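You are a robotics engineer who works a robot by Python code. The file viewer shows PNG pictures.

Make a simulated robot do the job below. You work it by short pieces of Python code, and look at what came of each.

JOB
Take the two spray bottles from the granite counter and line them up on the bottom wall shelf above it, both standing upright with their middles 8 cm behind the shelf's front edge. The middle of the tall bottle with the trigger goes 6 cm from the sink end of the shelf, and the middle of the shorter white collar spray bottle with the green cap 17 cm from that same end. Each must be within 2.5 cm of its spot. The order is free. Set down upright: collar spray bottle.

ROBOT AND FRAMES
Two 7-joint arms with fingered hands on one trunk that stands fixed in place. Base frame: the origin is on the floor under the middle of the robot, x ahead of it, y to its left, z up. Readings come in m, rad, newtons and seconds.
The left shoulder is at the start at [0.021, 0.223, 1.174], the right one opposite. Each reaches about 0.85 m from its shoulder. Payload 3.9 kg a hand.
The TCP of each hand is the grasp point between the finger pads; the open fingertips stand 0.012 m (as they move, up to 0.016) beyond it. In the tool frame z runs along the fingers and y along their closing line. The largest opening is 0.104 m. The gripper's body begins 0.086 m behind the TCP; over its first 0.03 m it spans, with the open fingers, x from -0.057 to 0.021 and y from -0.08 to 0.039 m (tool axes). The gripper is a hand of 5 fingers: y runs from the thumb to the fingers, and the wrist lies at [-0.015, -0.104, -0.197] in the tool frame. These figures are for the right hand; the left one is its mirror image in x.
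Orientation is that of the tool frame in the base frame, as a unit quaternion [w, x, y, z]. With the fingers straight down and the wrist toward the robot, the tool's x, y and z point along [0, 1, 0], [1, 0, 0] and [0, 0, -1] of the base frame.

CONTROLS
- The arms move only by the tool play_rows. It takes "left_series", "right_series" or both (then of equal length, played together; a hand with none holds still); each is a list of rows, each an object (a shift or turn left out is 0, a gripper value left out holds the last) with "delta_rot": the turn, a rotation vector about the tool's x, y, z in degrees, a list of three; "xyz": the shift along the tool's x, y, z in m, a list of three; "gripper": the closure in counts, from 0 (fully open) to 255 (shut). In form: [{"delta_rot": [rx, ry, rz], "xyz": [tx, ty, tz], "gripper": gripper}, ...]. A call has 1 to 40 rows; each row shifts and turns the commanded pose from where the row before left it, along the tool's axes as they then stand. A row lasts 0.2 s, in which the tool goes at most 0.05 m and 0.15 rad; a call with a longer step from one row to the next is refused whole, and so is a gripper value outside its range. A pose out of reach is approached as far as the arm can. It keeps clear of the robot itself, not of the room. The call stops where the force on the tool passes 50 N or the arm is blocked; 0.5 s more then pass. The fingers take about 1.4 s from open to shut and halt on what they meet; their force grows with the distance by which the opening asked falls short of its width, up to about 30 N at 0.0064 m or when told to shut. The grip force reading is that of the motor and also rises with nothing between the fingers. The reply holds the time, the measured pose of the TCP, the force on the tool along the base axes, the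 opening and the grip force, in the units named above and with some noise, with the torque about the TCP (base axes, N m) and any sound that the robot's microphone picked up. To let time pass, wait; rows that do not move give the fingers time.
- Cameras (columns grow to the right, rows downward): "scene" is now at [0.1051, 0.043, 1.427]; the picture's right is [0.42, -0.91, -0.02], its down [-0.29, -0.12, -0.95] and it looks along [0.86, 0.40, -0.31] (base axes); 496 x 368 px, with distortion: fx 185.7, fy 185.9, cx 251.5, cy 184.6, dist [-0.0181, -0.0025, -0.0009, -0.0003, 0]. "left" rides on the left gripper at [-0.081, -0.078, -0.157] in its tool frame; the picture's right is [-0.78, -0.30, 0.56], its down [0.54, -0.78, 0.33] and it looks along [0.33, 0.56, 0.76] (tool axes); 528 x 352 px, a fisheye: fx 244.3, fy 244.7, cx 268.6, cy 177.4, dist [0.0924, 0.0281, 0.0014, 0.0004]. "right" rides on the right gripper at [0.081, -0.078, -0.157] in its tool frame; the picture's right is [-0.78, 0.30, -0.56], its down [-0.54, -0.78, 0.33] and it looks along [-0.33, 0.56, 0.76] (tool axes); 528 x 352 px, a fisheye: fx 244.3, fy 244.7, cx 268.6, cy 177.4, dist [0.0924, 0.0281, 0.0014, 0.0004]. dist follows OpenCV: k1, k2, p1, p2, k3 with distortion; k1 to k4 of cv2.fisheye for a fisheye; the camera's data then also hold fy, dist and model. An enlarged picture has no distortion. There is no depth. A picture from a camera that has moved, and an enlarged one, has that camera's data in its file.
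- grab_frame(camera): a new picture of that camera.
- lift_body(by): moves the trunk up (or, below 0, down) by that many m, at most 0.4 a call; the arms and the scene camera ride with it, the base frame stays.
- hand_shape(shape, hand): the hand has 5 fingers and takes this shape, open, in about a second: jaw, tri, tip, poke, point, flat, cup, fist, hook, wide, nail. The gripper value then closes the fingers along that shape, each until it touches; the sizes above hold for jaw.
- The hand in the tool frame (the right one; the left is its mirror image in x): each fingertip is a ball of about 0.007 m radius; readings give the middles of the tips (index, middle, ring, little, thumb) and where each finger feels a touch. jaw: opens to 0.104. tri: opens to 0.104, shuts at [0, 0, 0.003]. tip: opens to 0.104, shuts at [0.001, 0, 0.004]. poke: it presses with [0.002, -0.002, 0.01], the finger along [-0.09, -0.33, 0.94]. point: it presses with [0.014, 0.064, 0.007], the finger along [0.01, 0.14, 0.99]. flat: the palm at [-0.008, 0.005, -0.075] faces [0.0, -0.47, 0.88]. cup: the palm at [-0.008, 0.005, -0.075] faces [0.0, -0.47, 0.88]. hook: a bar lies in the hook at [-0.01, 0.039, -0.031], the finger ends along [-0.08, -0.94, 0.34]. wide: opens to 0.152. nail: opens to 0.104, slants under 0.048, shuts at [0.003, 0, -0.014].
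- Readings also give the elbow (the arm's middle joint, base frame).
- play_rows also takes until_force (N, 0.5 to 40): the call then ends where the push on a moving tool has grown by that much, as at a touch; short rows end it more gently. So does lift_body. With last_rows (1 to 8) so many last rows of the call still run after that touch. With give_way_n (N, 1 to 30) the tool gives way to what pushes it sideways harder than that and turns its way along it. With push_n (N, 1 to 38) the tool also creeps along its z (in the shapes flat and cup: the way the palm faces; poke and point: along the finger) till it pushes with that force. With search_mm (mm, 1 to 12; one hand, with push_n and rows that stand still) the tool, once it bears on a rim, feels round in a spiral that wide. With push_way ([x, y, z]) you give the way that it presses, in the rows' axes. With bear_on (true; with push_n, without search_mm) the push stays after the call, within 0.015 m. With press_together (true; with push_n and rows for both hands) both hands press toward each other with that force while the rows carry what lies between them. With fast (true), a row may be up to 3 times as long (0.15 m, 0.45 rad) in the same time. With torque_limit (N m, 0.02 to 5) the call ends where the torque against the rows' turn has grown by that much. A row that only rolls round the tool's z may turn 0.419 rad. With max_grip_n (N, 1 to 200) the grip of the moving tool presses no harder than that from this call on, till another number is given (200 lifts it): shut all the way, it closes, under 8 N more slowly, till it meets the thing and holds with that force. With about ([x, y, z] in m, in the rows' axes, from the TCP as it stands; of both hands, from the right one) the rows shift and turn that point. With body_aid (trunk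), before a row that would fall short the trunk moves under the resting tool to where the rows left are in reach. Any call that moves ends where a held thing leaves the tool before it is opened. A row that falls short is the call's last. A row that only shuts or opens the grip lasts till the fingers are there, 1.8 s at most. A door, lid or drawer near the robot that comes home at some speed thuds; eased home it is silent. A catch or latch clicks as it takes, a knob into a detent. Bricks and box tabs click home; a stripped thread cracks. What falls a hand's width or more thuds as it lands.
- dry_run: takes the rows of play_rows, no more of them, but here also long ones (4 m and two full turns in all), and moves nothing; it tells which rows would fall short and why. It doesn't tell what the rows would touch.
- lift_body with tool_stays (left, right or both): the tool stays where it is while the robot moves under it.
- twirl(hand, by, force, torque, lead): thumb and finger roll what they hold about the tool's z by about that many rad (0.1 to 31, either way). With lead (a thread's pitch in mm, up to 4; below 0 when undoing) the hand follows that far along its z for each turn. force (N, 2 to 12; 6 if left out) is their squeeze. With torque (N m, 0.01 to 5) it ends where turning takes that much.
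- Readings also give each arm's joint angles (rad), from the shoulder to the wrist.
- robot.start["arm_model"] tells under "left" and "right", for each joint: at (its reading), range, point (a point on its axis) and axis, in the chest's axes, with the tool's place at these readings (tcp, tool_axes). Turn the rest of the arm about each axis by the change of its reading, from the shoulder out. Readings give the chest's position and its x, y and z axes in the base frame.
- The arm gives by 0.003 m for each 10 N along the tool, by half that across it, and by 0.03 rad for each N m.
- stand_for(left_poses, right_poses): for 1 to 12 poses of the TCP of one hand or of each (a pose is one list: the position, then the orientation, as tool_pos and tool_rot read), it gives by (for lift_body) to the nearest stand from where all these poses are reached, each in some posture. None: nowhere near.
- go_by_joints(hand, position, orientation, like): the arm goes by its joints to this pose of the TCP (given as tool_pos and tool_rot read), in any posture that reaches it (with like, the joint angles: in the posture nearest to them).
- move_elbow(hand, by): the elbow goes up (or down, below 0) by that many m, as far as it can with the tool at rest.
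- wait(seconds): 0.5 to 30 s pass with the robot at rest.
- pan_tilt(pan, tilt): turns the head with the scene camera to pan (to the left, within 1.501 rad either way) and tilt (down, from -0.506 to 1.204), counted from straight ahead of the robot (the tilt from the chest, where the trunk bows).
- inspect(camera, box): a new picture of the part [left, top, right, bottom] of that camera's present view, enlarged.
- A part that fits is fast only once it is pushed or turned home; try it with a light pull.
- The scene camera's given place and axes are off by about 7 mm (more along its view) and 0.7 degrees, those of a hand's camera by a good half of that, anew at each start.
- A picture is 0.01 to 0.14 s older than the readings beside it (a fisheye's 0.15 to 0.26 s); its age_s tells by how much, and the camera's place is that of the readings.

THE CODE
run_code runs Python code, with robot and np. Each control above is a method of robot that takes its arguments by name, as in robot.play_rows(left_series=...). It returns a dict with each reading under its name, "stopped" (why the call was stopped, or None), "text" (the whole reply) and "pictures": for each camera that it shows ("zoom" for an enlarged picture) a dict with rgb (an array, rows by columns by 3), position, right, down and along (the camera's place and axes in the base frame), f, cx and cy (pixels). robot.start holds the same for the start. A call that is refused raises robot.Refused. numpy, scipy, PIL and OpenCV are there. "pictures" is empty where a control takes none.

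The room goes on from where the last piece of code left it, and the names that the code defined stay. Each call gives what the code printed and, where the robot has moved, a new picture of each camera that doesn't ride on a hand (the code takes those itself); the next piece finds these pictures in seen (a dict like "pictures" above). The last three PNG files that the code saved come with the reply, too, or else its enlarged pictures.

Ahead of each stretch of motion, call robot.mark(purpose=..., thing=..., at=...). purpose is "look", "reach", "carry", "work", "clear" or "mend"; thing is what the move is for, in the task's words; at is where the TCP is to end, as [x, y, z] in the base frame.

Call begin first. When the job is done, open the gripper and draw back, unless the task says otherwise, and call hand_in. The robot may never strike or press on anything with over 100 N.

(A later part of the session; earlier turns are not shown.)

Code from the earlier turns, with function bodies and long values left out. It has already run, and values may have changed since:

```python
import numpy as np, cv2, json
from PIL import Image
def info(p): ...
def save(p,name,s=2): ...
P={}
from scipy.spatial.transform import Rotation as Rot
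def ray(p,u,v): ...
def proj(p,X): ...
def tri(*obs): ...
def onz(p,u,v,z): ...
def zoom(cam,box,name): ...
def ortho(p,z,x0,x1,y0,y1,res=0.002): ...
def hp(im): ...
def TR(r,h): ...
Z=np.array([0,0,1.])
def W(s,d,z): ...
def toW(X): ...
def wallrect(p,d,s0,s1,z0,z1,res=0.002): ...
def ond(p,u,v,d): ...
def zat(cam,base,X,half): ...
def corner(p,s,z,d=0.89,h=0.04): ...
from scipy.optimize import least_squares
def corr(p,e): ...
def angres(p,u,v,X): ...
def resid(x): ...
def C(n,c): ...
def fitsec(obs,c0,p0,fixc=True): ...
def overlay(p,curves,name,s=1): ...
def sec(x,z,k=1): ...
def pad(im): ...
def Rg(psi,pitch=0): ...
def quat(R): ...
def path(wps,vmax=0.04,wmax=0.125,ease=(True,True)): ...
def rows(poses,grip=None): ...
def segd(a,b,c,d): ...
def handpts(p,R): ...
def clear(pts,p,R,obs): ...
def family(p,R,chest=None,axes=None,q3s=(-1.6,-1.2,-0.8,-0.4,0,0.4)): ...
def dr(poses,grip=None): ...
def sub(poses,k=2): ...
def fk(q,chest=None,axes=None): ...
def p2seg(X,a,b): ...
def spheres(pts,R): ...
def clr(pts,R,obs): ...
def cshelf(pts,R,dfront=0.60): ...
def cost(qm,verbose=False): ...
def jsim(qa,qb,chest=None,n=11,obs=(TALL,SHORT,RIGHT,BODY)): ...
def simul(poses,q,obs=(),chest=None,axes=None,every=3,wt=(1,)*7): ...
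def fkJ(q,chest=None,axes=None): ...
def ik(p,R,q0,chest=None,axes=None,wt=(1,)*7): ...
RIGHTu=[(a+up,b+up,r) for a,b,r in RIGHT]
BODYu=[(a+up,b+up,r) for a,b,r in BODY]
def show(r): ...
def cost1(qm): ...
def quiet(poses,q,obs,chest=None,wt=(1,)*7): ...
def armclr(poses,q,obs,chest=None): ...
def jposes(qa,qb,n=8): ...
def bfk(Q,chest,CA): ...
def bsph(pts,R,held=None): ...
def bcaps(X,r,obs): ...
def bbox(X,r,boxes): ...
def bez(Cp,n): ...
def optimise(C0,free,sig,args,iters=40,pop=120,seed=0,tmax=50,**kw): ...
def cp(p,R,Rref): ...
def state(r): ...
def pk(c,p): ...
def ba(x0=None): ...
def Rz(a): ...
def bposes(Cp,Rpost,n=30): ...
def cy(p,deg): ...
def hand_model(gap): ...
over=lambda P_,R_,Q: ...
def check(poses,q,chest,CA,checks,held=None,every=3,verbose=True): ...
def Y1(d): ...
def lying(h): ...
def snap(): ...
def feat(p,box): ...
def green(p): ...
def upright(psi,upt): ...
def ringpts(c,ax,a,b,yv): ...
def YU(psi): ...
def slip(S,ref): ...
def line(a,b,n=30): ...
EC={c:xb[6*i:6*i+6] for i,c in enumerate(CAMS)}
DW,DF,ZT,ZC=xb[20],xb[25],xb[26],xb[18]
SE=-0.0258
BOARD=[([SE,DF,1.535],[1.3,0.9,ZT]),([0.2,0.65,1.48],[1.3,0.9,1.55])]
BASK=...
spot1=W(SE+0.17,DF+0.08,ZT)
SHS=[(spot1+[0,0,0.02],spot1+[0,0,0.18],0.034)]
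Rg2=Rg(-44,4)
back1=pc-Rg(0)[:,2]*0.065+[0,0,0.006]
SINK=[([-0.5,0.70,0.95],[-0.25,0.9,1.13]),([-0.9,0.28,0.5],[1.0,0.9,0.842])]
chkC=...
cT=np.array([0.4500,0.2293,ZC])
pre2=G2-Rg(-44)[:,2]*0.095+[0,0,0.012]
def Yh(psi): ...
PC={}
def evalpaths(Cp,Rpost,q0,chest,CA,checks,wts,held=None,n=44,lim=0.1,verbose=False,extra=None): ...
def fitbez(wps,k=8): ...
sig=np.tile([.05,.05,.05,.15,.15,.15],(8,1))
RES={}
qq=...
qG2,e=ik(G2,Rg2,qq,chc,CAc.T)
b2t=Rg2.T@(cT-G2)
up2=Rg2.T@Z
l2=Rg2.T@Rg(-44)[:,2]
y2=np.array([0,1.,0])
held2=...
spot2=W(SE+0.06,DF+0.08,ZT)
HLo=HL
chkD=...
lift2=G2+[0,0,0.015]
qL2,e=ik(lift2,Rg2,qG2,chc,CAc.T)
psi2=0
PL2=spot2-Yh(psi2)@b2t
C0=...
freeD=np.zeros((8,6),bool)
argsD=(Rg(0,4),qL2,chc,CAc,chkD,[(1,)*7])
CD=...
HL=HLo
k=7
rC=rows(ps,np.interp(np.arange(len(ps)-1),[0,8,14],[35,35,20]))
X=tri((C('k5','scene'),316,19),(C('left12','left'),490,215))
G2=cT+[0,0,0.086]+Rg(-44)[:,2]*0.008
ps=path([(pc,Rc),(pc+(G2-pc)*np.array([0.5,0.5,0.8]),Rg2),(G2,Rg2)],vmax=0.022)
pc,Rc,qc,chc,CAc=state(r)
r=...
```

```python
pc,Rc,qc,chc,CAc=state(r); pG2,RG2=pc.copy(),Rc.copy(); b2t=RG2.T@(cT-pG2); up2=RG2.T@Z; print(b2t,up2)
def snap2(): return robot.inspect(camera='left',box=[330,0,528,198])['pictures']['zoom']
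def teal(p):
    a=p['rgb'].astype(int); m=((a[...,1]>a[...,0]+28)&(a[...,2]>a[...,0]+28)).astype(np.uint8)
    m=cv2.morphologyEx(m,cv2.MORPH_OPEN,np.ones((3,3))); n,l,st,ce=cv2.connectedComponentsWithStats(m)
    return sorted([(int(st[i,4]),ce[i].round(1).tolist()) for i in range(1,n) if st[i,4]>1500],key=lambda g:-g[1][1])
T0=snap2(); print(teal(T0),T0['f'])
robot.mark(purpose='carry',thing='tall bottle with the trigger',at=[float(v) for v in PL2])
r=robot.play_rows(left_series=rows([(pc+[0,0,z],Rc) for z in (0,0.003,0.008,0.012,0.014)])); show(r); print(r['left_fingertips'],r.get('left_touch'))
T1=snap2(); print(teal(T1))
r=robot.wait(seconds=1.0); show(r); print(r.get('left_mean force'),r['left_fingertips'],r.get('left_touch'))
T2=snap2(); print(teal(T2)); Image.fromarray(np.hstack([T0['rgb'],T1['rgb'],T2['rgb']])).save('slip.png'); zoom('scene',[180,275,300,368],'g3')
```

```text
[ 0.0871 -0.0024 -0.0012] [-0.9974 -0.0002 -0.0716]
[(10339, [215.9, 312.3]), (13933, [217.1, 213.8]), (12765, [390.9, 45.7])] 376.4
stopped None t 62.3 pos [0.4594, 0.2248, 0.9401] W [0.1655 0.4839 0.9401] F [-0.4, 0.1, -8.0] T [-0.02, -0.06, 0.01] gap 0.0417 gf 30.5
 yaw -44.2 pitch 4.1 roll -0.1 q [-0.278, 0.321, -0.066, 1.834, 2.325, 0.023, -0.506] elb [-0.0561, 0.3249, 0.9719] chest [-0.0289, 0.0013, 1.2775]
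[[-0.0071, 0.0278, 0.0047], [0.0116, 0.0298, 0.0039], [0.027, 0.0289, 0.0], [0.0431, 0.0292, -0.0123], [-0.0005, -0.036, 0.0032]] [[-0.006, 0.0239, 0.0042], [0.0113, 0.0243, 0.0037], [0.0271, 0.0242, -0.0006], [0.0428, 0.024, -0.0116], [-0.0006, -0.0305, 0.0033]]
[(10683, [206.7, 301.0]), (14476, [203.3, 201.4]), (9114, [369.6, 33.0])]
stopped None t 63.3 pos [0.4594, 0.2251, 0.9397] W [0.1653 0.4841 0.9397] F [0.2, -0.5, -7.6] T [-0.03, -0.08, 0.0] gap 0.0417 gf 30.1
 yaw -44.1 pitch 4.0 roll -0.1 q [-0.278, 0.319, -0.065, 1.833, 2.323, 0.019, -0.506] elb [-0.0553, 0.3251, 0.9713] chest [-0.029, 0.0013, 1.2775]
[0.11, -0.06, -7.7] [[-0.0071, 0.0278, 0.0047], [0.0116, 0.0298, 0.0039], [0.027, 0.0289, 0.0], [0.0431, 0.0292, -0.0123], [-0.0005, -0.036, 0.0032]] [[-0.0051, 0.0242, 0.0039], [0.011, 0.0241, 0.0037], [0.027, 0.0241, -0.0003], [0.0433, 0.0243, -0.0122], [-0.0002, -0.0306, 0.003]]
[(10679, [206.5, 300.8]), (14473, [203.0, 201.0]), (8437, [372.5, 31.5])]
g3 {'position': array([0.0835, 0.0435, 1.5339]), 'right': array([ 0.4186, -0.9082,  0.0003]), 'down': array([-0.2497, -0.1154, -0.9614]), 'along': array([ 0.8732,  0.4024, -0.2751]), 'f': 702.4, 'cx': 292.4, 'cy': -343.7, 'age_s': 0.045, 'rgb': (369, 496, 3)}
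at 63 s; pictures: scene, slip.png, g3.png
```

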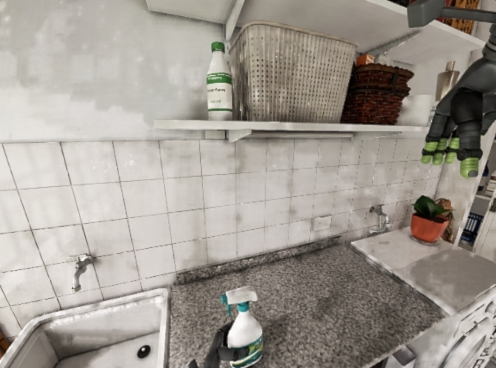

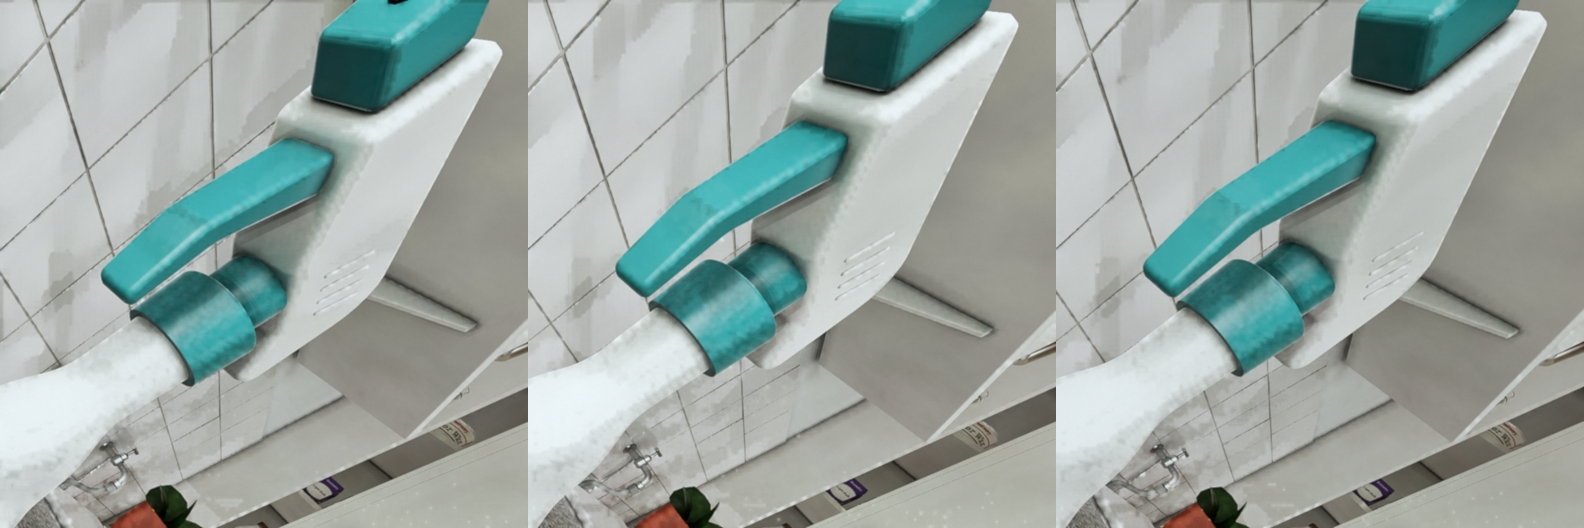

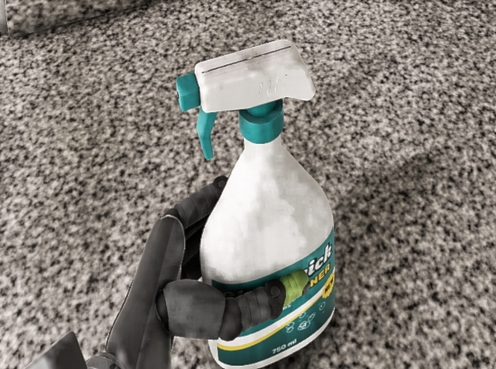

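```python
pc,Rc,qc,chc,CAc=state(r)
def onplane(p,u,v,off):
    o,d=ray(p,u,v); n_=Rg(-44)[:,1]; return o+d*((cT+n_*off-o)@n_)/(d@n_)
A0,A2=corr(T0,EC['left']),corr(T2,EC['left']); g2c,g3c=C('g2','scene'),C('g3','scene')
obs=[(A0,(101,277),0.006,A2,(88,268)),(A0,(312,97),0.009,A2,(296,75)),(A0,(376,111),-0.009,A2,(358,92)),(A0,(502,48),-0.014,A2,(490,19)),(A0,(187,387),-0.016,A2,(179,376)),(A0,(243,381),-0.014,A2,(237,370)),
     (g2c,(211,84),0,g3c,(202,72)),(g2c,(299,62),0,g3c,(291,47)),(g2c,(213,171),0,g3c,(210,159)),(g2c,(266,156),-0.016,g3c,(262,143)),(g2c,(264,362),-0.029,g3c,(268,357))]
obs=obs[:-1]
Xt=[RG2.T@(onplane(a,*uv,off)-pG2) for a,uv,off,_,_ in obs]
def f(x):
    Rr=Rot.from_rotvec(x[3:]).as_matrix(); rr=[]
    for X,(a,uv,off,b,uv2) in zip(Xt,obs): rr+=list((proj(b,pc+Rc@(Rr@X+x[:3]))[0]-uv2)/1.5)
    return rr+list(x[:3]/0.001)
s=least_squares(f,np.zeros(6),x_scale=0.01); print(s.x[:3],np.degrees(s.x[3:]),s.cost)
Rs_=Rot.from_rotvec(s.x[3:]).as_matrix(); up2n=Rs_@up2; b2n=Rs_@b2t+s.x[:3]; print(up2n,b2n)
def Y2(psi): return upright(psi,up2n)
psi2=-3; RP2=Y2(psi2); PL2=spot2-RP2@b2n; print(toW(PL2),RP2.round(3))
held2n=held2.copy(); held2n[:,:3]=held2[:,:3]@Rs_.T+s.x[:3]; HL=hand_model(0.056)
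front2=W(0.045,0.53,PL2[2]+0.03)
psD=path([(pc,Rc),(W(0.160,0.494,1.05),Y2(-27)),(W(0.15,0.508,1.17),Y2(-13)),(W(0.135,0.514,1.31),Y2(-5)),(W(0.108,0.508,1.50),Y2(-3)),(W(0.075,0.512,1.63),Y2(-3)),(front2,Y2(-3))],vmax=0.032,wmax=0.08)
tail=path([(front2,Y2(-3)),(W(0.028,0.61,PL2[2]+0.026),Y2(-3)),(PL2+[0,0,0.013],RP2)])
check(psD+tail[1:],qc,chc,CAc,chkD,held2n); print(dr(psD+tail[1:]+[(PL2,RP2)]))
```

```text
[-0.0003  0.0011 -0.0022] [-0.6455 -2.1848 -0.5208] 29.657442221860002
[-0.9939  0.0079 -0.1097] [ 0.0868 -0.002  -0.0001]
[0.0404 0.686  1.6449] [[-0.109  0.053  0.993]
 [ 0.014  0.999 -0.052]
 [-0.994  0.008 -0.11 ]]
0 W [0.165 0.484 0.94 ] [-0.27  0.32 -0.07  1.82  2.32  0.02 -0.51] elb [-0.05  0.32  0.97] e 0.000 [0.455 0.433 0.118 0.387 0.34  0.01 ]
3 W [0.163 0.489 0.995] [-0.26  0.4  -0.17  2.05  2.4   0.42 -0.56] elb [-0.05  0.35  0.98] e 0.000 [0.402 0.396 0.124 0.334 0.34  0.067]
6 W [0.157 0.498 1.089] [-0.12  0.37 -0.24  2.3   2.49  0.91 -0.79] elb [-0.01  0.34  0.97] e 0.000 [0.312 0.349 0.109 0.247 0.297 0.077]
9 W [0.149 0.509 1.184] [ 0.15  0.26 -0.27  2.43  2.51  1.32 -1.04] elb [0.08 0.3  0.97] e 0.000 [0.224 0.322 0.108 0.166 0.208 0.065]
12 W [0.139 0.513 1.278] [ 0.51  0.17 -0.27  2.47  2.49  1.66 -1.3 ] elb [0.18 0.27 1.  ] e 0.000 [0.148 0.306 0.128 0.095 0.134 0.102]
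15 W [0.127 0.513 1.373] [ 0.88  0.11 -0.24  2.41  2.51  1.91 -1.52] elb [0.27 0.26 1.09] e 0.000 [0.102 0.26  0.134 0.05  0.099 0.184]
18 W [0.114 0.509 1.468] [ 1.22 -0.04 -0.13  2.27  2.41  1.99 -1.79] elb [0.32 0.21 1.18] e 0.000 [0.101 0.221 0.109 0.054 0.112 0.282]
21 W [0.095 0.508 1.562] [ 1.53 -0.11 -0.01  2.05  2.35  1.99 -1.95] elb [0.34 0.19 1.29] e 0.000 [0.099 0.198 0.107 0.048 0.109 0.384]
24 W [0.064 0.518 1.65 ] [ 1.81 -0.07  0.07  1.78  2.39  1.97 -1.99] elb [0.32 0.2  1.38] e 0.000 [0.1   0.206 0.137 0.043 0.076 0.469]
27 W [0.04  0.543 1.675] [ 1.89 -0.01  0.13  1.68  2.44  1.92 -2.01] elb [0.31 0.22 1.4 ] e 0.000 [0.09  0.225 0.161 0.035 0.044 0.463]
30 W [0.031 0.647 1.666] [ 1.84  0.1   0.26  1.49  2.57  1.67 -1.98] elb [0.32 0.26 1.38] e 0.000 [0.04  0.271 0.227 0.022 0.051 0.422]
32 W [0.04  0.686 1.658] [ 1.81  0.13  0.29  1.4   2.6   1.56 -1.95] elb [0.32 0.27 1.38] e 0.000 [0.03  0.283 0.241 0.014 0.059 0.41 ]
n 32 min [0.03  0.198 0.104 0.014 0.044 0.01 ] err 0.000 dq 0.19 qend [ 1.81  0.13  0.29  1.4   2.6   1.56 -1.95]
every row is in reach
at 63 s; pictures: scene
```

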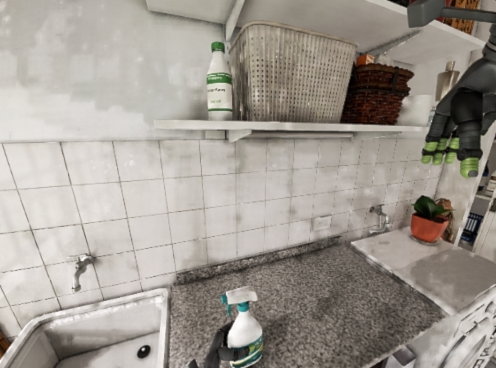

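```python
def tslip(T,ref): 
    a,b=teal(T),teal(ref); return np.round([np.subtract(x[1],y[1]) for x,y in zip(a[:2],b[:2])],1)
k=6; p1_=path([(pc,Rc),psD[3],psD[k]],vmax=0.03,wmax=0.085)
robot.mark(purpose='carry',thing='tall bottle with the trigger',at=[float(v) for v in PL2])
r=robot.play_rows(left_series=rows(p1_)); show(r); T3=snap2(); sp_=tslip(T3,T2); print(sp_,r.get('left_touch'))
if r['stopped'] is None and np.abs(sp_).max()<4:
    pc,Rc,qc,chc,CAc=state(r); p2_=path([(pc,Rc)]+psD[k+2:],vmax=0.032,wmax=0.08); d_=dr(p2_); print(d_)
    if 'every row' in d_:
        r=robot.play_rows(left_series=rows(p2_)); show(r); T4=snap2(); print(tslip(T4,T2),r.get('left_touch'),toW(front2))
P['left15']=robot.grab_frame(camera='left')['pictures']['left']; save(P['left15'],'left15.png')
pc,Rc,qc,chc,CAc=state(r)
zoom('scene',[120,0,280,140],'k6')
l2n=Rs_@l2
def ring2(h,a=0.029,b=0.053):
    t=np.linspace(0,2*np.pi,60); yv=np.cross(up2n,l2n); return pc+(b2n+up2n*h+np.outer(a*np.sign(np.cos(t))*abs(np.cos(t))**(2/2.5),yv)+np.outer(b*np.sign(np.sin(t))*abs(np.sin(t))**(2/2.5),l2n))@Rc.T
overlay(C('k6','scene'),[(ring2(h),(255,0,0)) for h in (0,0.1)],'k6',2)
```

```text
stopped None t 65.6 pos [0.4603, 0.242, 1.0904] W [0.154  0.4967 1.0904] F [0.0, -0.4, -7.7] T [-0.02, -0.06, 0.04] gap 0.0405 gf 30.1
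 yaw -21.9 pitch 6.2 roll 0.6 q [-0.14, 0.342, -0.218, 2.311, 2.496, 0.894, -0.819] elb [-0.0143, 0.3316, 0.9697] chest [-0.0287, 0.0012, 1.2774]
[[-3.4 -0.5]
 [-4.8 -1.4]] [[-0.0058, 0.0239, 0.0038], [0.0119, 0.0233, 0.0044], [0.0282, 0.0242, -0.0001], [0.0419, 0.0235, -0.0122], [0.0007, -0.0309, 0.0026]]
k6 {'position': array([0.0837, 0.0434, 1.5346]), 'right': array([ 0.4186, -0.9082,  0.0001]), 'down': array([-0.2498, -0.1153, -0.9614]), 'along': array([ 0.8731,  0.4024, -0.2752]), 'f': 469.7, 'cx': 382.9, 'cy': 481.5, 'age_s': 0.022, 'rgb': (369, 496, 3)}
at 66 s; pictures: scene, left15.png, k6.png
```

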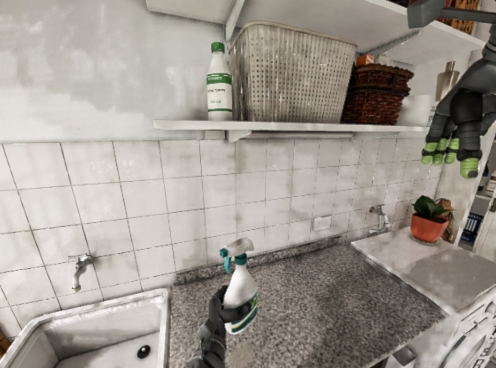

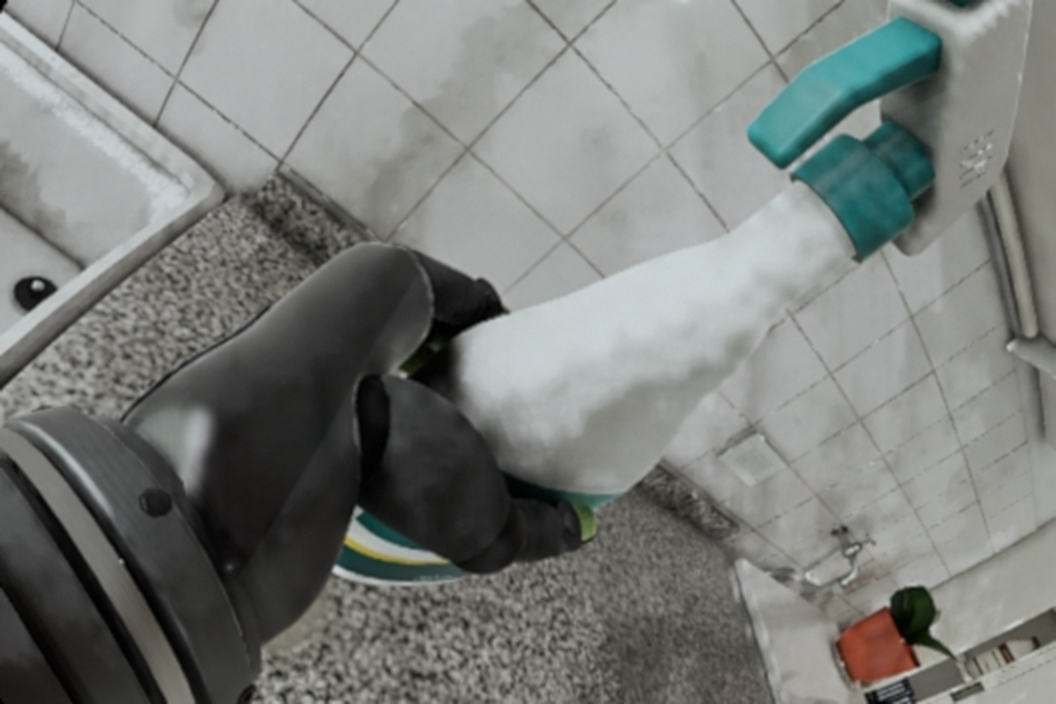

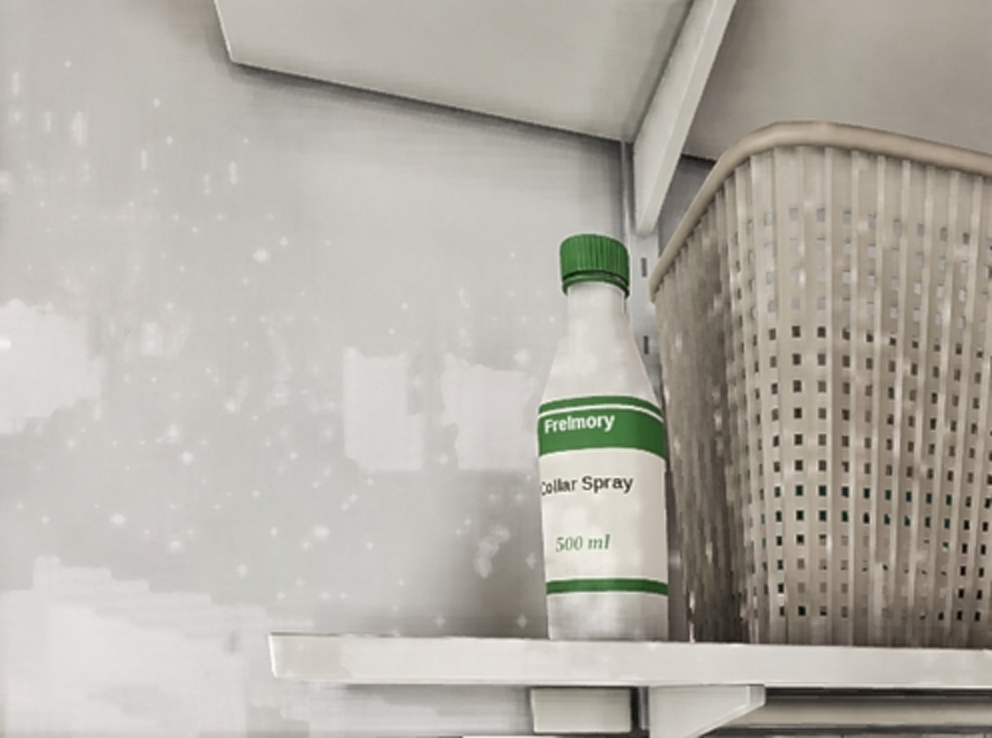

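```python
def snap3(): return robot.inspect(camera='left',box=[160,215,330,305])['pictures']['zoom']
B3=snap3(); T3b=snap2(); print(teal(T2),teal(T3),teal(T3b))
Image.fromarray(np.hstack([T2['rgb'],T3b['rgb'],cv2.absdiff(T2['rgb'],T3b['rgb'])])).save('slip.png')
a=cv2.resize(P['left14']['rgb'][220:305,160:330],None,fx=6,fy=6,interpolation=cv2.INTER_CUBIC); b=cv2.resize(P['left15']['rgb'][220:305,160:330],None,fx=6,fy=6,interpolation=cv2.INTER_CUBIC)
Image.fromarray(np.vstack([a,b])).save('lab.png'); zoom('scene',[195,230,285,345],'g4')
```

```text
[(10679, [206.5, 300.8]), (14473, [203.0, 201.0]), (8437, [372.5, 31.5])] [(10624, [203.1, 300.3]), (14611, [198.2, 199.6]), (8830, [359.8, 32.1])] [(10683, [203.1, 300.2]), (14635, [198.2, 199.6]), (8857, [359.8, 32.2])]
g4 {'position': array([0.0837, 0.0434, 1.5346]), 'right': array([ 0.4186, -0.9082,  0.0001]), 'down': array([-0.2498, -0.1153, -0.9614]), 'along': array([ 0.8731,  0.4024, -0.2752]), 'f': 580.3, 'cx': 284.4, 'cy': -142.2, 'age_s': 0.022, 'rgb': (369, 496, 3)}
at 66 s; pictures: slip.png, lab.png, g4.png
```

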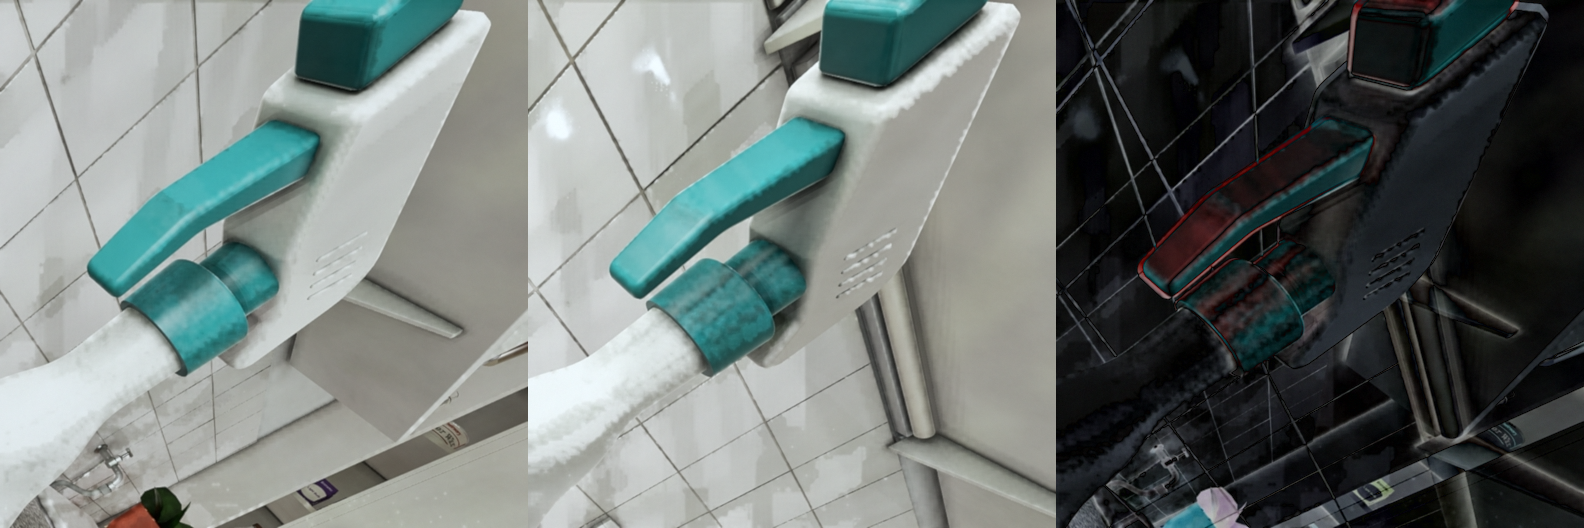

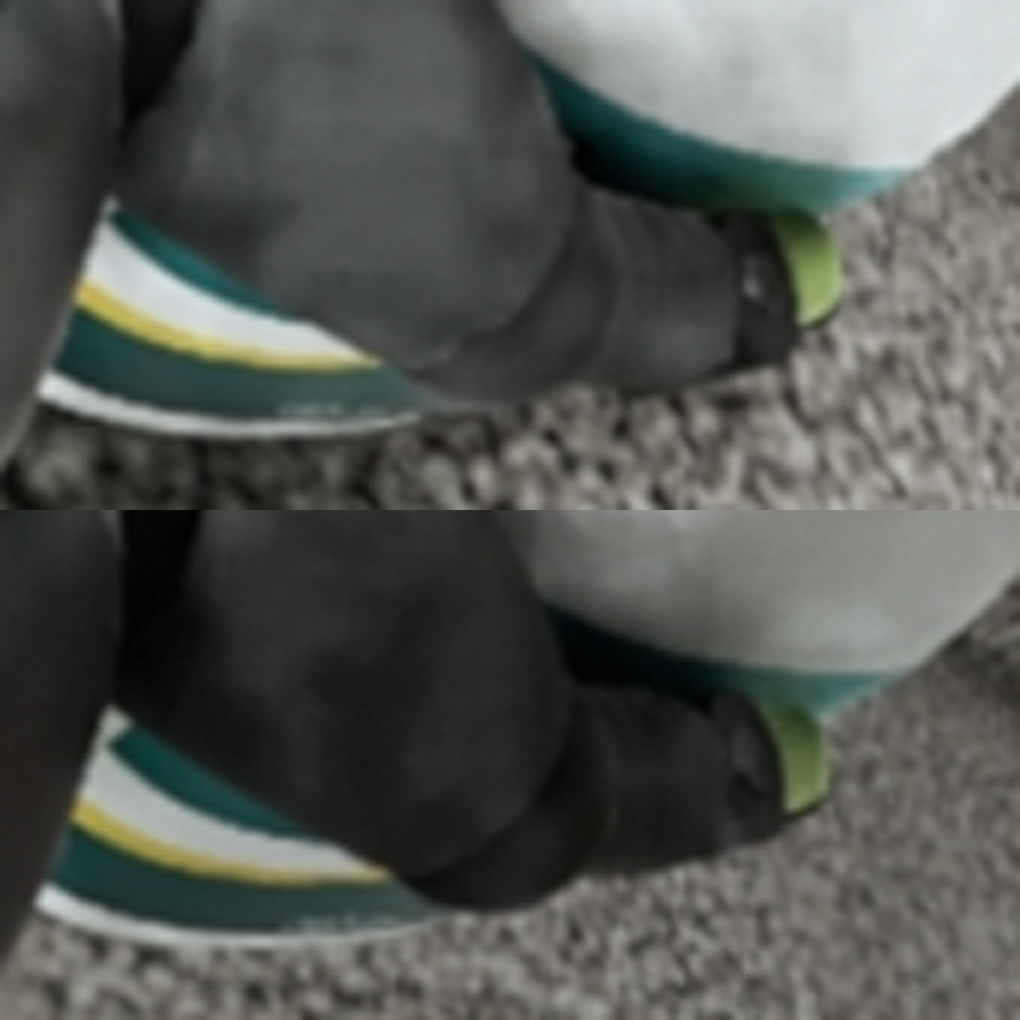

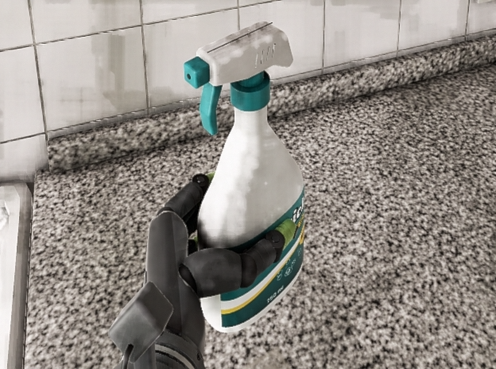

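```python
Rs2=Rot.from_rotvec(np.radians([0,-0.7,0])).as_matrix(); up2n=Rs2@up2n; b2n=Rs2@b2n+[0.0005,0,0]; l2n=Rs2@l2n; held2n[:,:3]=held2n[:,:3]@Rs2.T
RP2=Y2(-3); PL2=spot2-RP2@b2n; front2=W(0.045,0.53,PL2[2]+0.03)
p2_=path([(pc,Rc),(W(0.148,0.51,1.19),Y2(-12)),(W(0.135,0.514,1.31),Y2(-5)),(W(0.108,0.508,1.50),Y2(-3)),(W(0.075,0.512,1.63),Y2(-3)),(front2,Y2(-3))],vmax=0.032,wmax=0.07)
check(p2_,qc,chc,CAc,chkD,held2n,verbose=False); d_=dr(p2_); print(d_)
if 'every row' in d_:
    robot.mark(purpose='carry',thing='tall bottle with the trigger',at=[float(v) for v in PL2])
    r=robot.play_rows(left_series=rows(p2_)); show(r); T4=snap2(); print(tslip(T4,T3b),r.get('left_touch'),toW(front2))
    B4=snap3(); Image.fromarray(np.vstack([np.hstack([T3b['rgb'],T4['rgb']]),np.hstack([B3['rgb'],B4['rgb']])])).save('slip.png')
pc,Rc,qc,chc,CAc=state(r)
P['left16']=robot.grab_frame(camera='left')['pictures']['left']; overlay(C('left16','left'),[(ring2(h),(255,0,0)) for h in (0.003,0.1)],'left16',2)
zoom('scene',[120,0,280,140],'k6'); overlay(C('k6','scene'),[(ring2(h),(255,0,0)) for h in (0,0.1)],'k6',2)
```

```text
n 21 min [0.098 0.197 0.104 0.042 0.048 0.065] err 0.000 dq 0.14 qend [ 1.9  -0.04  0.12  1.68  2.41  1.94 -2.02]
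every row is in reach
stopped None t 71.0 pos [0.4099, 0.3416, 1.6745] W [0.0479 0.5314 1.6745] F [-0.5, 0.1, -7.4] T [0.01, -0.09, 0.0] gap 0.0402 gf 30.1
 yaw -3.0 pitch 7.1 roll 0.4 q [1.904, 0.002, 0.07, 1.674, 2.456, 1.974, -1.976] elb [0.315, 0.2267, 1.4016] chest [-0.0278, 0.001, 1.2756]
[[ -9.1 -12.2]
 [-18.9 -14.1]] [[-0.006, 0.024, 0.0043], [0.0124, 0.0238, 0.0039], [0.0283, 0.0236, 0.0], [0.0424, 0.0237, -0.0119], [0.0001, -0.0304, 0.003]] [0.045  0.53   1.6754]
k6 {'position': array([0.0851, 0.0433, 1.533 ]), 'right': array([ 0.4186, -0.9082, -0.0003]), 'down': array([-0.2507, -0.1152, -0.9612]), 'along': array([ 0.8729,  0.4024, -0.2759]), 'f': 469.7, 'cx': 382.9, 'cy': 481.5, 'age_s': 0.025, 'rgb': (369, 496, 3)}
at 71 s; pictures: scene, slip.png, left16.png, k6.png
```

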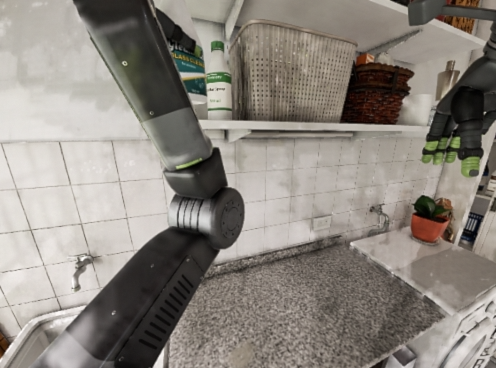

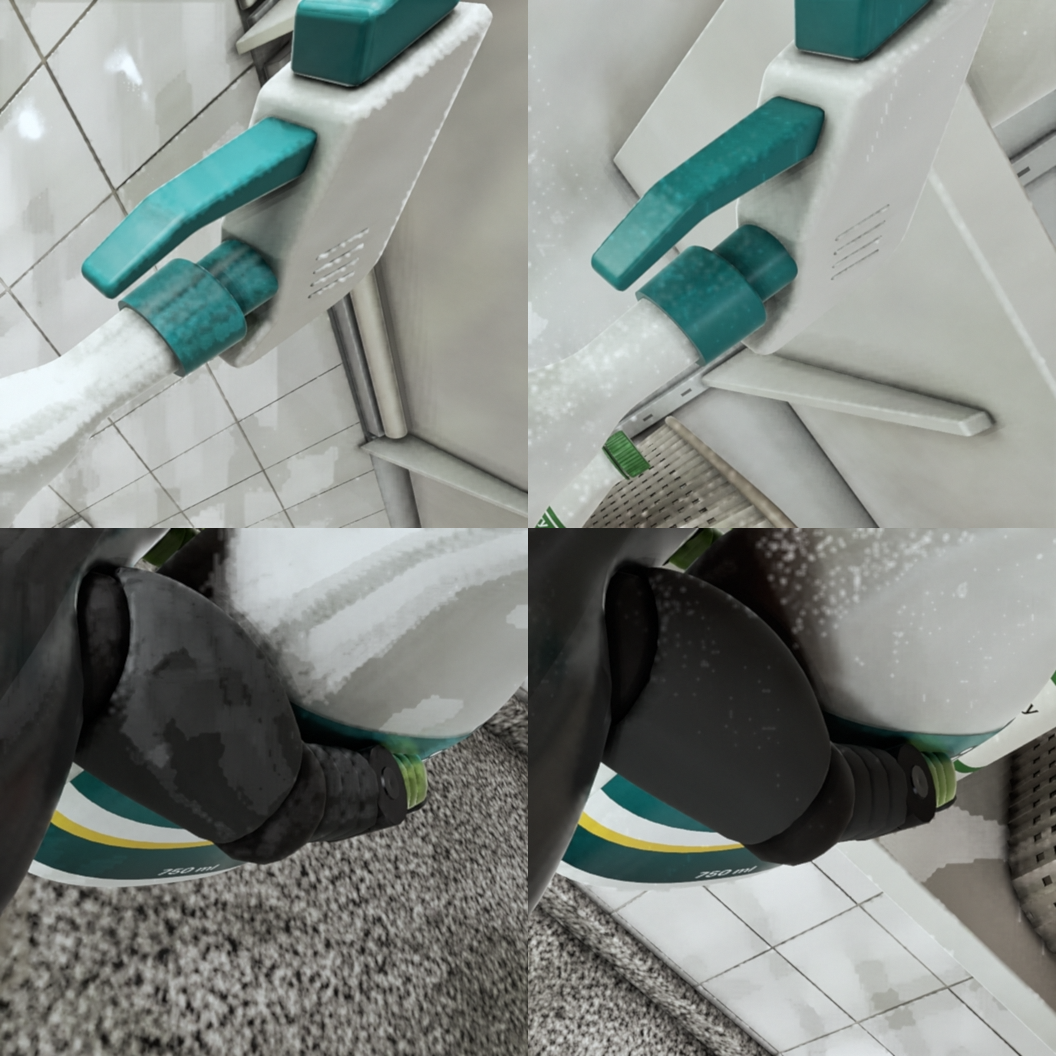

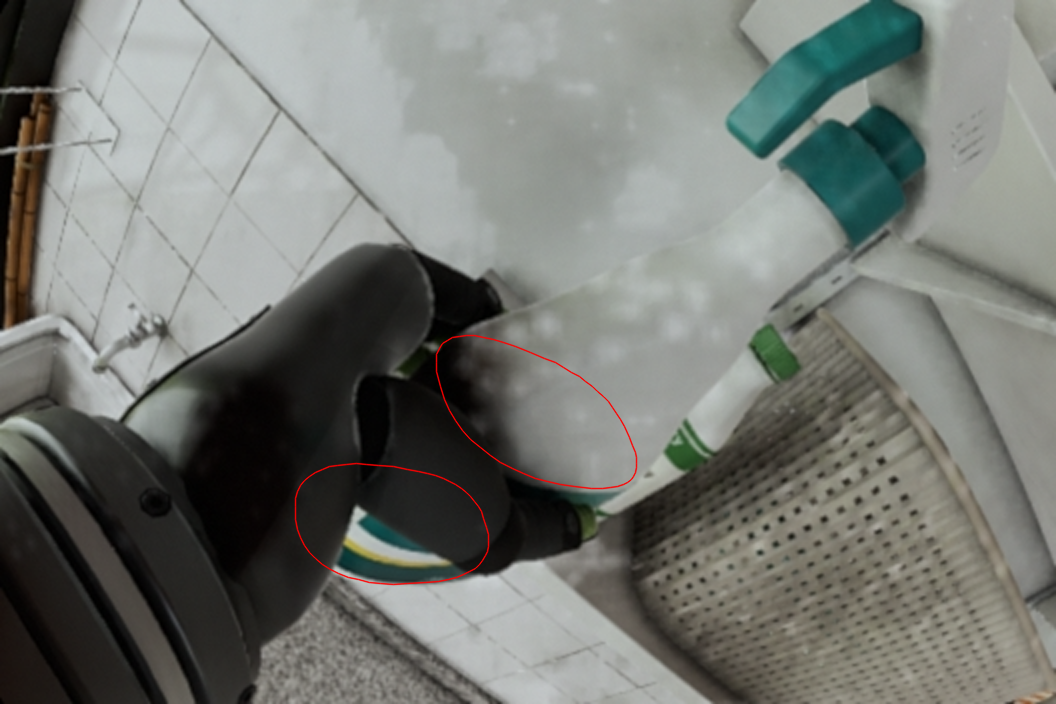

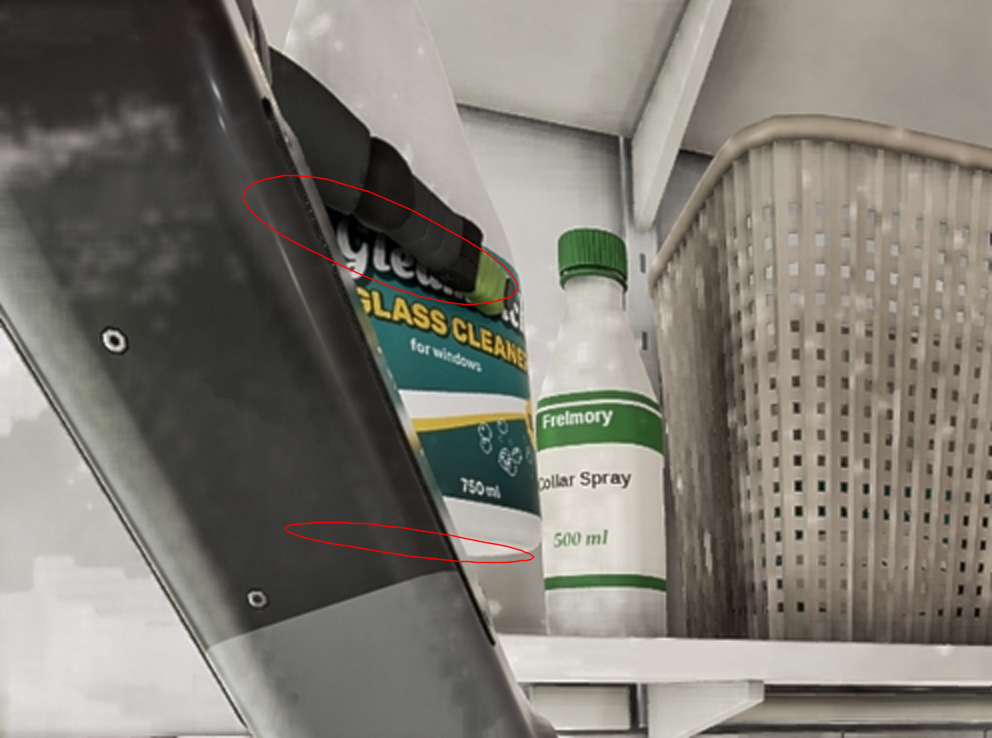

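```python
def fitpose(T,uvs,idx,pc,Rc):
    cam=corr(T,EC['left'])
    def f(x):
        Rr=Rot.from_rotvec(x[3:]).as_matrix(); rr=[]
        for i,uv in zip(idx,uvs): rr+=list((proj(cam,pc+Rc@(Rr@Xt[i]+x[:3]))[0]-uv)/1.5)
        return rr+list((x[:3]-[0.0005,0.001,-0.002])/0.001)+[x[3]/0.01]
    s=least_squares(f,np.zeros(6),x_scale=0.01); print(s.x[:3],np.degrees(s.x[3:]),s.cost); return s.x
x=fitpose(T4,[(64,263),(268,47),(332,61),(172,364),(238,354)],[0,1,2,4,5],pc,Rc)
Rs_=Rot.from_rotvec(x[3:]).as_matrix(); up2n=Rs_@up2; b2n=Rs_@b2t+x[:3]; l2n=Rs_@l2; print(up2n,b2n,'lean now',np.degrees(np.arccos((Rc@up2n)@Z)))
held2n=held2.copy(); held2n[:,:3]=held2[:,:3]@Rs_.T+x[:3]
overlay(C('k6','scene'),[(ring2(h),(255,0,0)) for h in (0,0.1)],'k6',2)
upA=Rot.from_rotvec(np.radians([0,-0.5,0])).as_matrix()@up2n
RP2=upright(-3,upA); PL2=spot2-RP2@b2n; print(toW(PL2))
ps=path([(pc,Rc),(W(0.032,0.615,PL2[2]+0.025),RP2),(PL2+[0,0,0.012],RP2)],vmax=0.028)
check(ps,qc,chc,CAc,chkD,held2n,every=1); print(dr(ps+[(PL2,RP2)]))
```

```text
[-0.0003  0.0011 -0.0014] [-0.2869 -5.1504 -1.5908] 4.3942105402743215
[-0.9866  0.0268 -0.161 ] [ 0.0864 -0.0036  0.0052] lean now 2.483049853768812
[0.0404 0.686  1.6448]
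0 W [0.048 0.531 1.674] [ 1.9   0.    0.07  1.67  2.46  1.97 -1.97] elb [0.31 0.23 1.4 ] e 0.000 [0.093 0.219 0.155 0.041 0.048 0.461]
1 W [0.045 0.54  1.674] [ 1.9   0.02  0.08  1.66  2.47  1.95 -1.98] elb [0.31 0.23 1.4 ] e 0.000 [0.088 0.224 0.162 0.036 0.045 0.457]
2 W [0.04  0.558 1.674] [ 1.9   0.04  0.11  1.63  2.49  1.92 -1.99] elb [0.31 0.24 1.4 ] e 0.000 [0.077 0.233 0.175 0.03  0.043 0.45 ]
3 W [0.035 0.583 1.672] [ 1.89  0.07  0.14  1.58  2.53  1.87 -2.  ] elb [0.31 0.25 1.4 ] e 0.000 [0.064 0.245 0.193 0.028 0.045 0.439]
4 W [0.032 0.609 1.67 ] [ 1.88  0.1   0.17  1.52  2.56  1.81 -2.  ] elb [0.31 0.26 1.39] e 0.000 [0.051 0.257 0.21  0.026 0.047 0.429]
5 W [0.032 0.634 1.667] [ 1.87  0.13  0.19  1.47  2.58  1.75 -1.99] elb [0.32 0.27 1.39] e 0.000 [0.04  0.267 0.224 0.023 0.05  0.42 ]
6 W [0.035 0.66  1.663] [ 1.85  0.15  0.22  1.42  2.6   1.68 -1.98] elb [0.32 0.28 1.39] e 0.000 [0.033 0.277 0.237 0.018 0.054 0.411]
7 W [0.038 0.677 1.659] [ 1.84  0.16  0.23  1.37  2.62  1.63 -1.97] elb [0.32 0.28 1.38] e 0.000 [0.03  0.283 0.244 0.014 0.058 0.406]
8 W [0.04  0.686 1.657] [ 1.84  0.16  0.23  1.35  2.62  1.61 -1.96] elb [0.32 0.28 1.38] e 0.000 [0.029 0.286 0.246 0.012 0.06  0.403]
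n 8 min [0.029 0.219 0.155 0.012 0.043 0.403] err 0.000 dq 0.07 qend [ 1.84  0.16  0.23  1.35  2.62  1.61 -1.96]
every row is in reach
at 71 s; pictures: scene, k6.png
```

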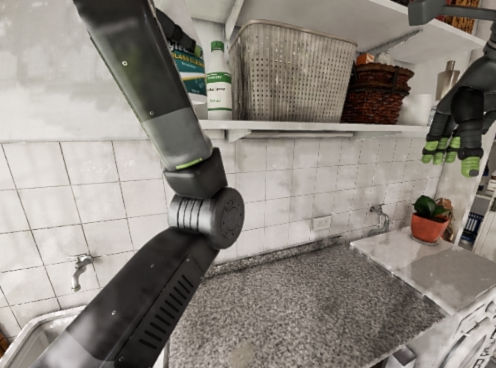

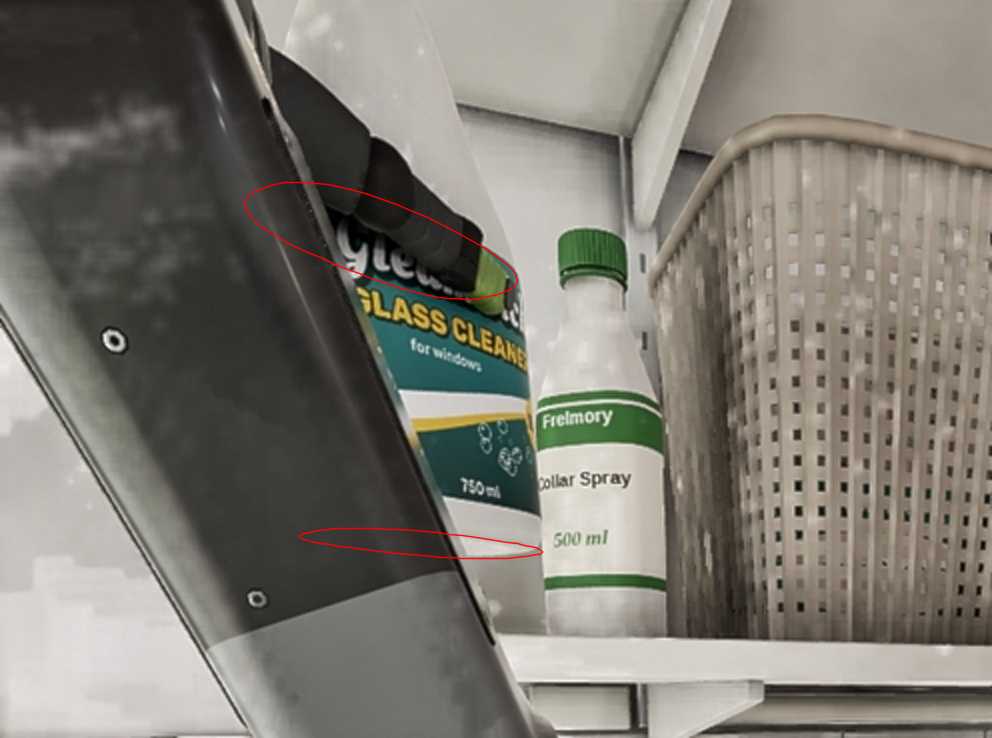

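```python
robot.mark(purpose='carry',thing='tall bottle with the trigger',at=[float(v) for v in PL2])
r=robot.play_rows(left_series=rows(ps)); show(r)
pc,Rc,qc,chc,CAc=state(r); print('base at',toW(pc+Rc@b2n),'spot',toW(spot2)); T5=snap2(); print(tslip(T5,T4))
if r['stopped'] is None:
    dn=[(pc,Rc)]+[(np.r_[pc[:2]+(PL2[:2]-pc[:2])*min(1,k/2)*0.6,pc[2]-0.003*k],Rc) for k in range(1,8)]
    r=robot.play_rows(left_series=rows(dn),until_force=8.0); show(r); print(r.get('left_touch'))
    pc,Rc,qc,chc,CAc=state(r); print('base at',toW(pc+Rc@b2n)); T6=snap2(); print(tslip(T6,T4))
P['left17']=robot.grab_frame(camera='left')['pictures']['left']; save(P['left17'],'left17.png'); zoom('scene',[130,10,270,140],'k7')
```

```text
stopped None t 73.5 pos [0.5116, 0.4579, 1.6566] W [0.0374 0.6856 1.6566] F [0.0, 0.8, -7.7] T [0.0, -0.1, -0.01] gap 0.0401 gf 29.7
 yaw -3.0 pitch 9.9 roll 1.5 q [1.836, 0.168, 0.232, 1.375, 2.628, 1.625, -1.967] elb [0.3159, 0.2805, 1.3812] chest [-0.0268, 0.0023, 1.2792]
base at [0.031  0.678  1.5705] spot [0.0342 0.6786 1.5586]
[[-1.4 -2.9]
 [-2.6 -3.5]]
stopped stopped in row 7 (left hand): the force on the tool changed by as much as was asked; the commanded pose now lies on the row's line, as far along as the tool got t 75.3 pos [0.5148, 0.4559, 1.6461] W [0.0411 0.6864 1.6461] F [0.1, 0.4, -6.9] T [0.07, -0.1, 0.01] gap 0.0401 gf 29.6
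 yaw -3.0 pitch 9.9 roll 1.5 q [1.803, 0.161, 0.239, 1.412, 2.628, 1.628, -1.97] elb [0.3194, 0.2799, 1.373] chest [-0.0267, 0.0023, 1.2792]
[[-0.0066, 0.0248, 0.0039], [0.0102, 0.0233, 0.0038], [0.0274, 0.0243, 0.0001], [0.042, 0.0231, -0.0126], [0.0002, -0.0313, 0.0031]]
base at [0.0347 0.6789 1.56  ]
[[-1.9 -2.8]
 [-3.3 -3.1]]
k7 {'position': array([0.0859, 0.0444, 1.5358]), 'right': array([ 0.4186, -0.9082,  0.0002]), 'down': array([-0.2512, -0.1159, -0.961 ]), 'along': array([ 0.8727,  0.4022, -0.2767]), 'f': 509.0, 'cx': 393.1, 'cy': 490.9, 'age_s': 0.041, 'rgb': (369, 496, 3)}
at 75 s; pictures: scene, left17.png, k7.png
```

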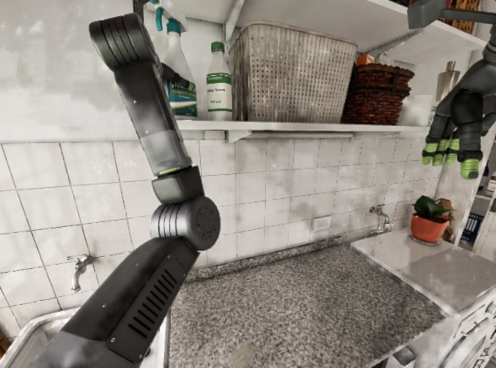

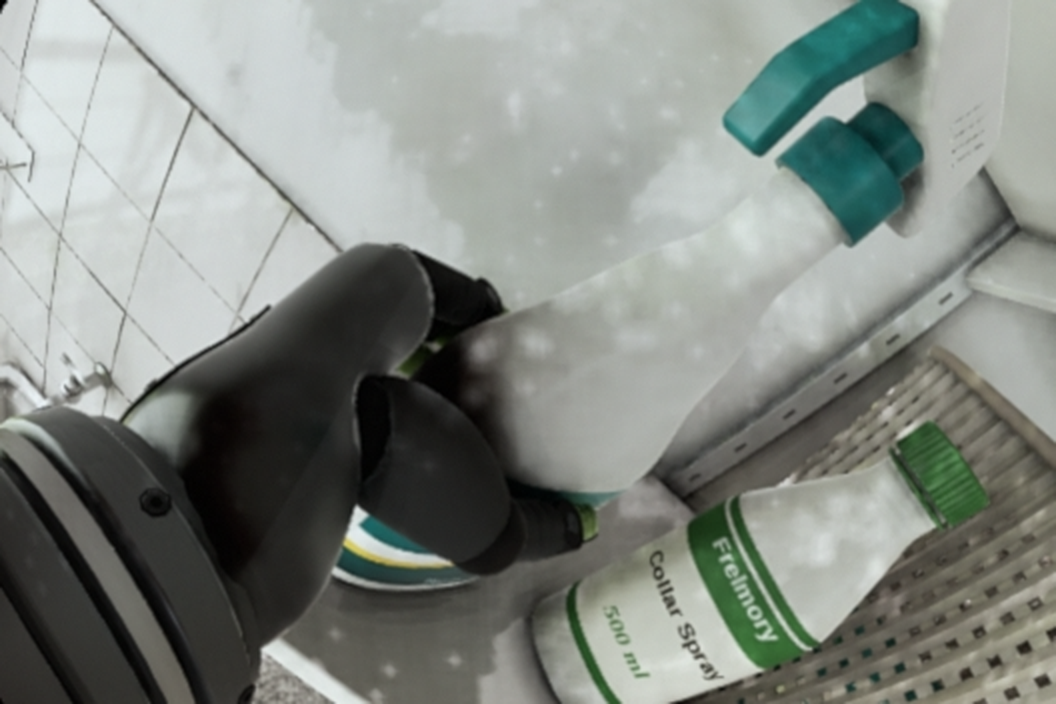

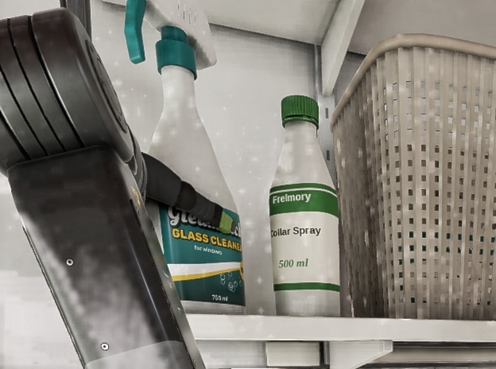

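```python
pc,Rc,qc,chc,CAc=state(r)
r=robot.play_rows(left_series=rows([(pc-[0,0,z],Rc) for z in (0,0.002,0.004)])+[{},{}]); show(r); print(r.get('left_mean force'))
pc,Rc,qc,chc,CAc=state(r); print('base at',toW(pc+Rc@b2n))
if r['left_mean force'][2]>-2.5:
    robot.mark(purpose='clear',thing='tall bottle with the trigger',at=[float(v) for v in pc])
    r=robot.play_rows(left_series=[{'gripper':45}]); show(r); print(r['left_fingertips'],r.get('left_touch'))
P['left18']=robot.grab_frame(camera='left')['pictures']['left']; save(P['left18'],'left18.png'); zoom('scene',[130,10,270,140],'k8')
```

```text
stopped None t 76.2 pos [0.5142, 0.4559, 1.6449] W [0.0407 0.686  1.6449] F [1.1, 1.3, -3.2] T [0.09, -0.05, 0.02] gap 0.0401 gf 30.0
 yaw -2.9 pitch 9.8 roll 1.6 q [1.798, 0.159, 0.239, 1.419, 2.63, 1.628, -1.972] elb [0.318, 0.2803, 1.3687] chest [-0.0272, 0.002, 1.2793]
[1.26, 0.63, -2.46]
base at [0.0344 0.6787 1.5588]
stopped None t 79.1 pos [0.5137, 0.4564, 1.6482] W [0.04   0.686  1.6482] F [-0.1, -1.4, 0.6] T [0.01, -0.01, 0.0] gap 0.0866 gf 0.1
 yaw -3.0 pitch 10.3 roll 1.5 q [1.81, 0.162, 0.239, 1.398, 2.628, 1.625, -1.97] elb [0.3179, 0.2788, 1.3753] chest [-0.0279, -0.0001, 1.2797]
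[[-0.0061, 0.0496, 0.0034], [0.0113, 0.0499, 0.0033], [0.0272, 0.0495, -0.0004], [0.0431, 0.0504, -0.0158], [-0.0003, -0.0503, 0.0029]] None
k8 {'position': array([0.0846, 0.0432, 1.5359]), 'right': array([ 0.4186, -0.9082, -0.0002]), 'down': array([-0.2503, -0.1152, -0.9613]), 'along': array([ 0.873 ,  0.4025, -0.2756]), 'f': 509.0, 'cx': 393.1, 'cy': 490.9, 'age_s': 0.045, 'rgb': (369, 496, 3)}
at 79 s; pictures: scene, left18.png, k8.png
```

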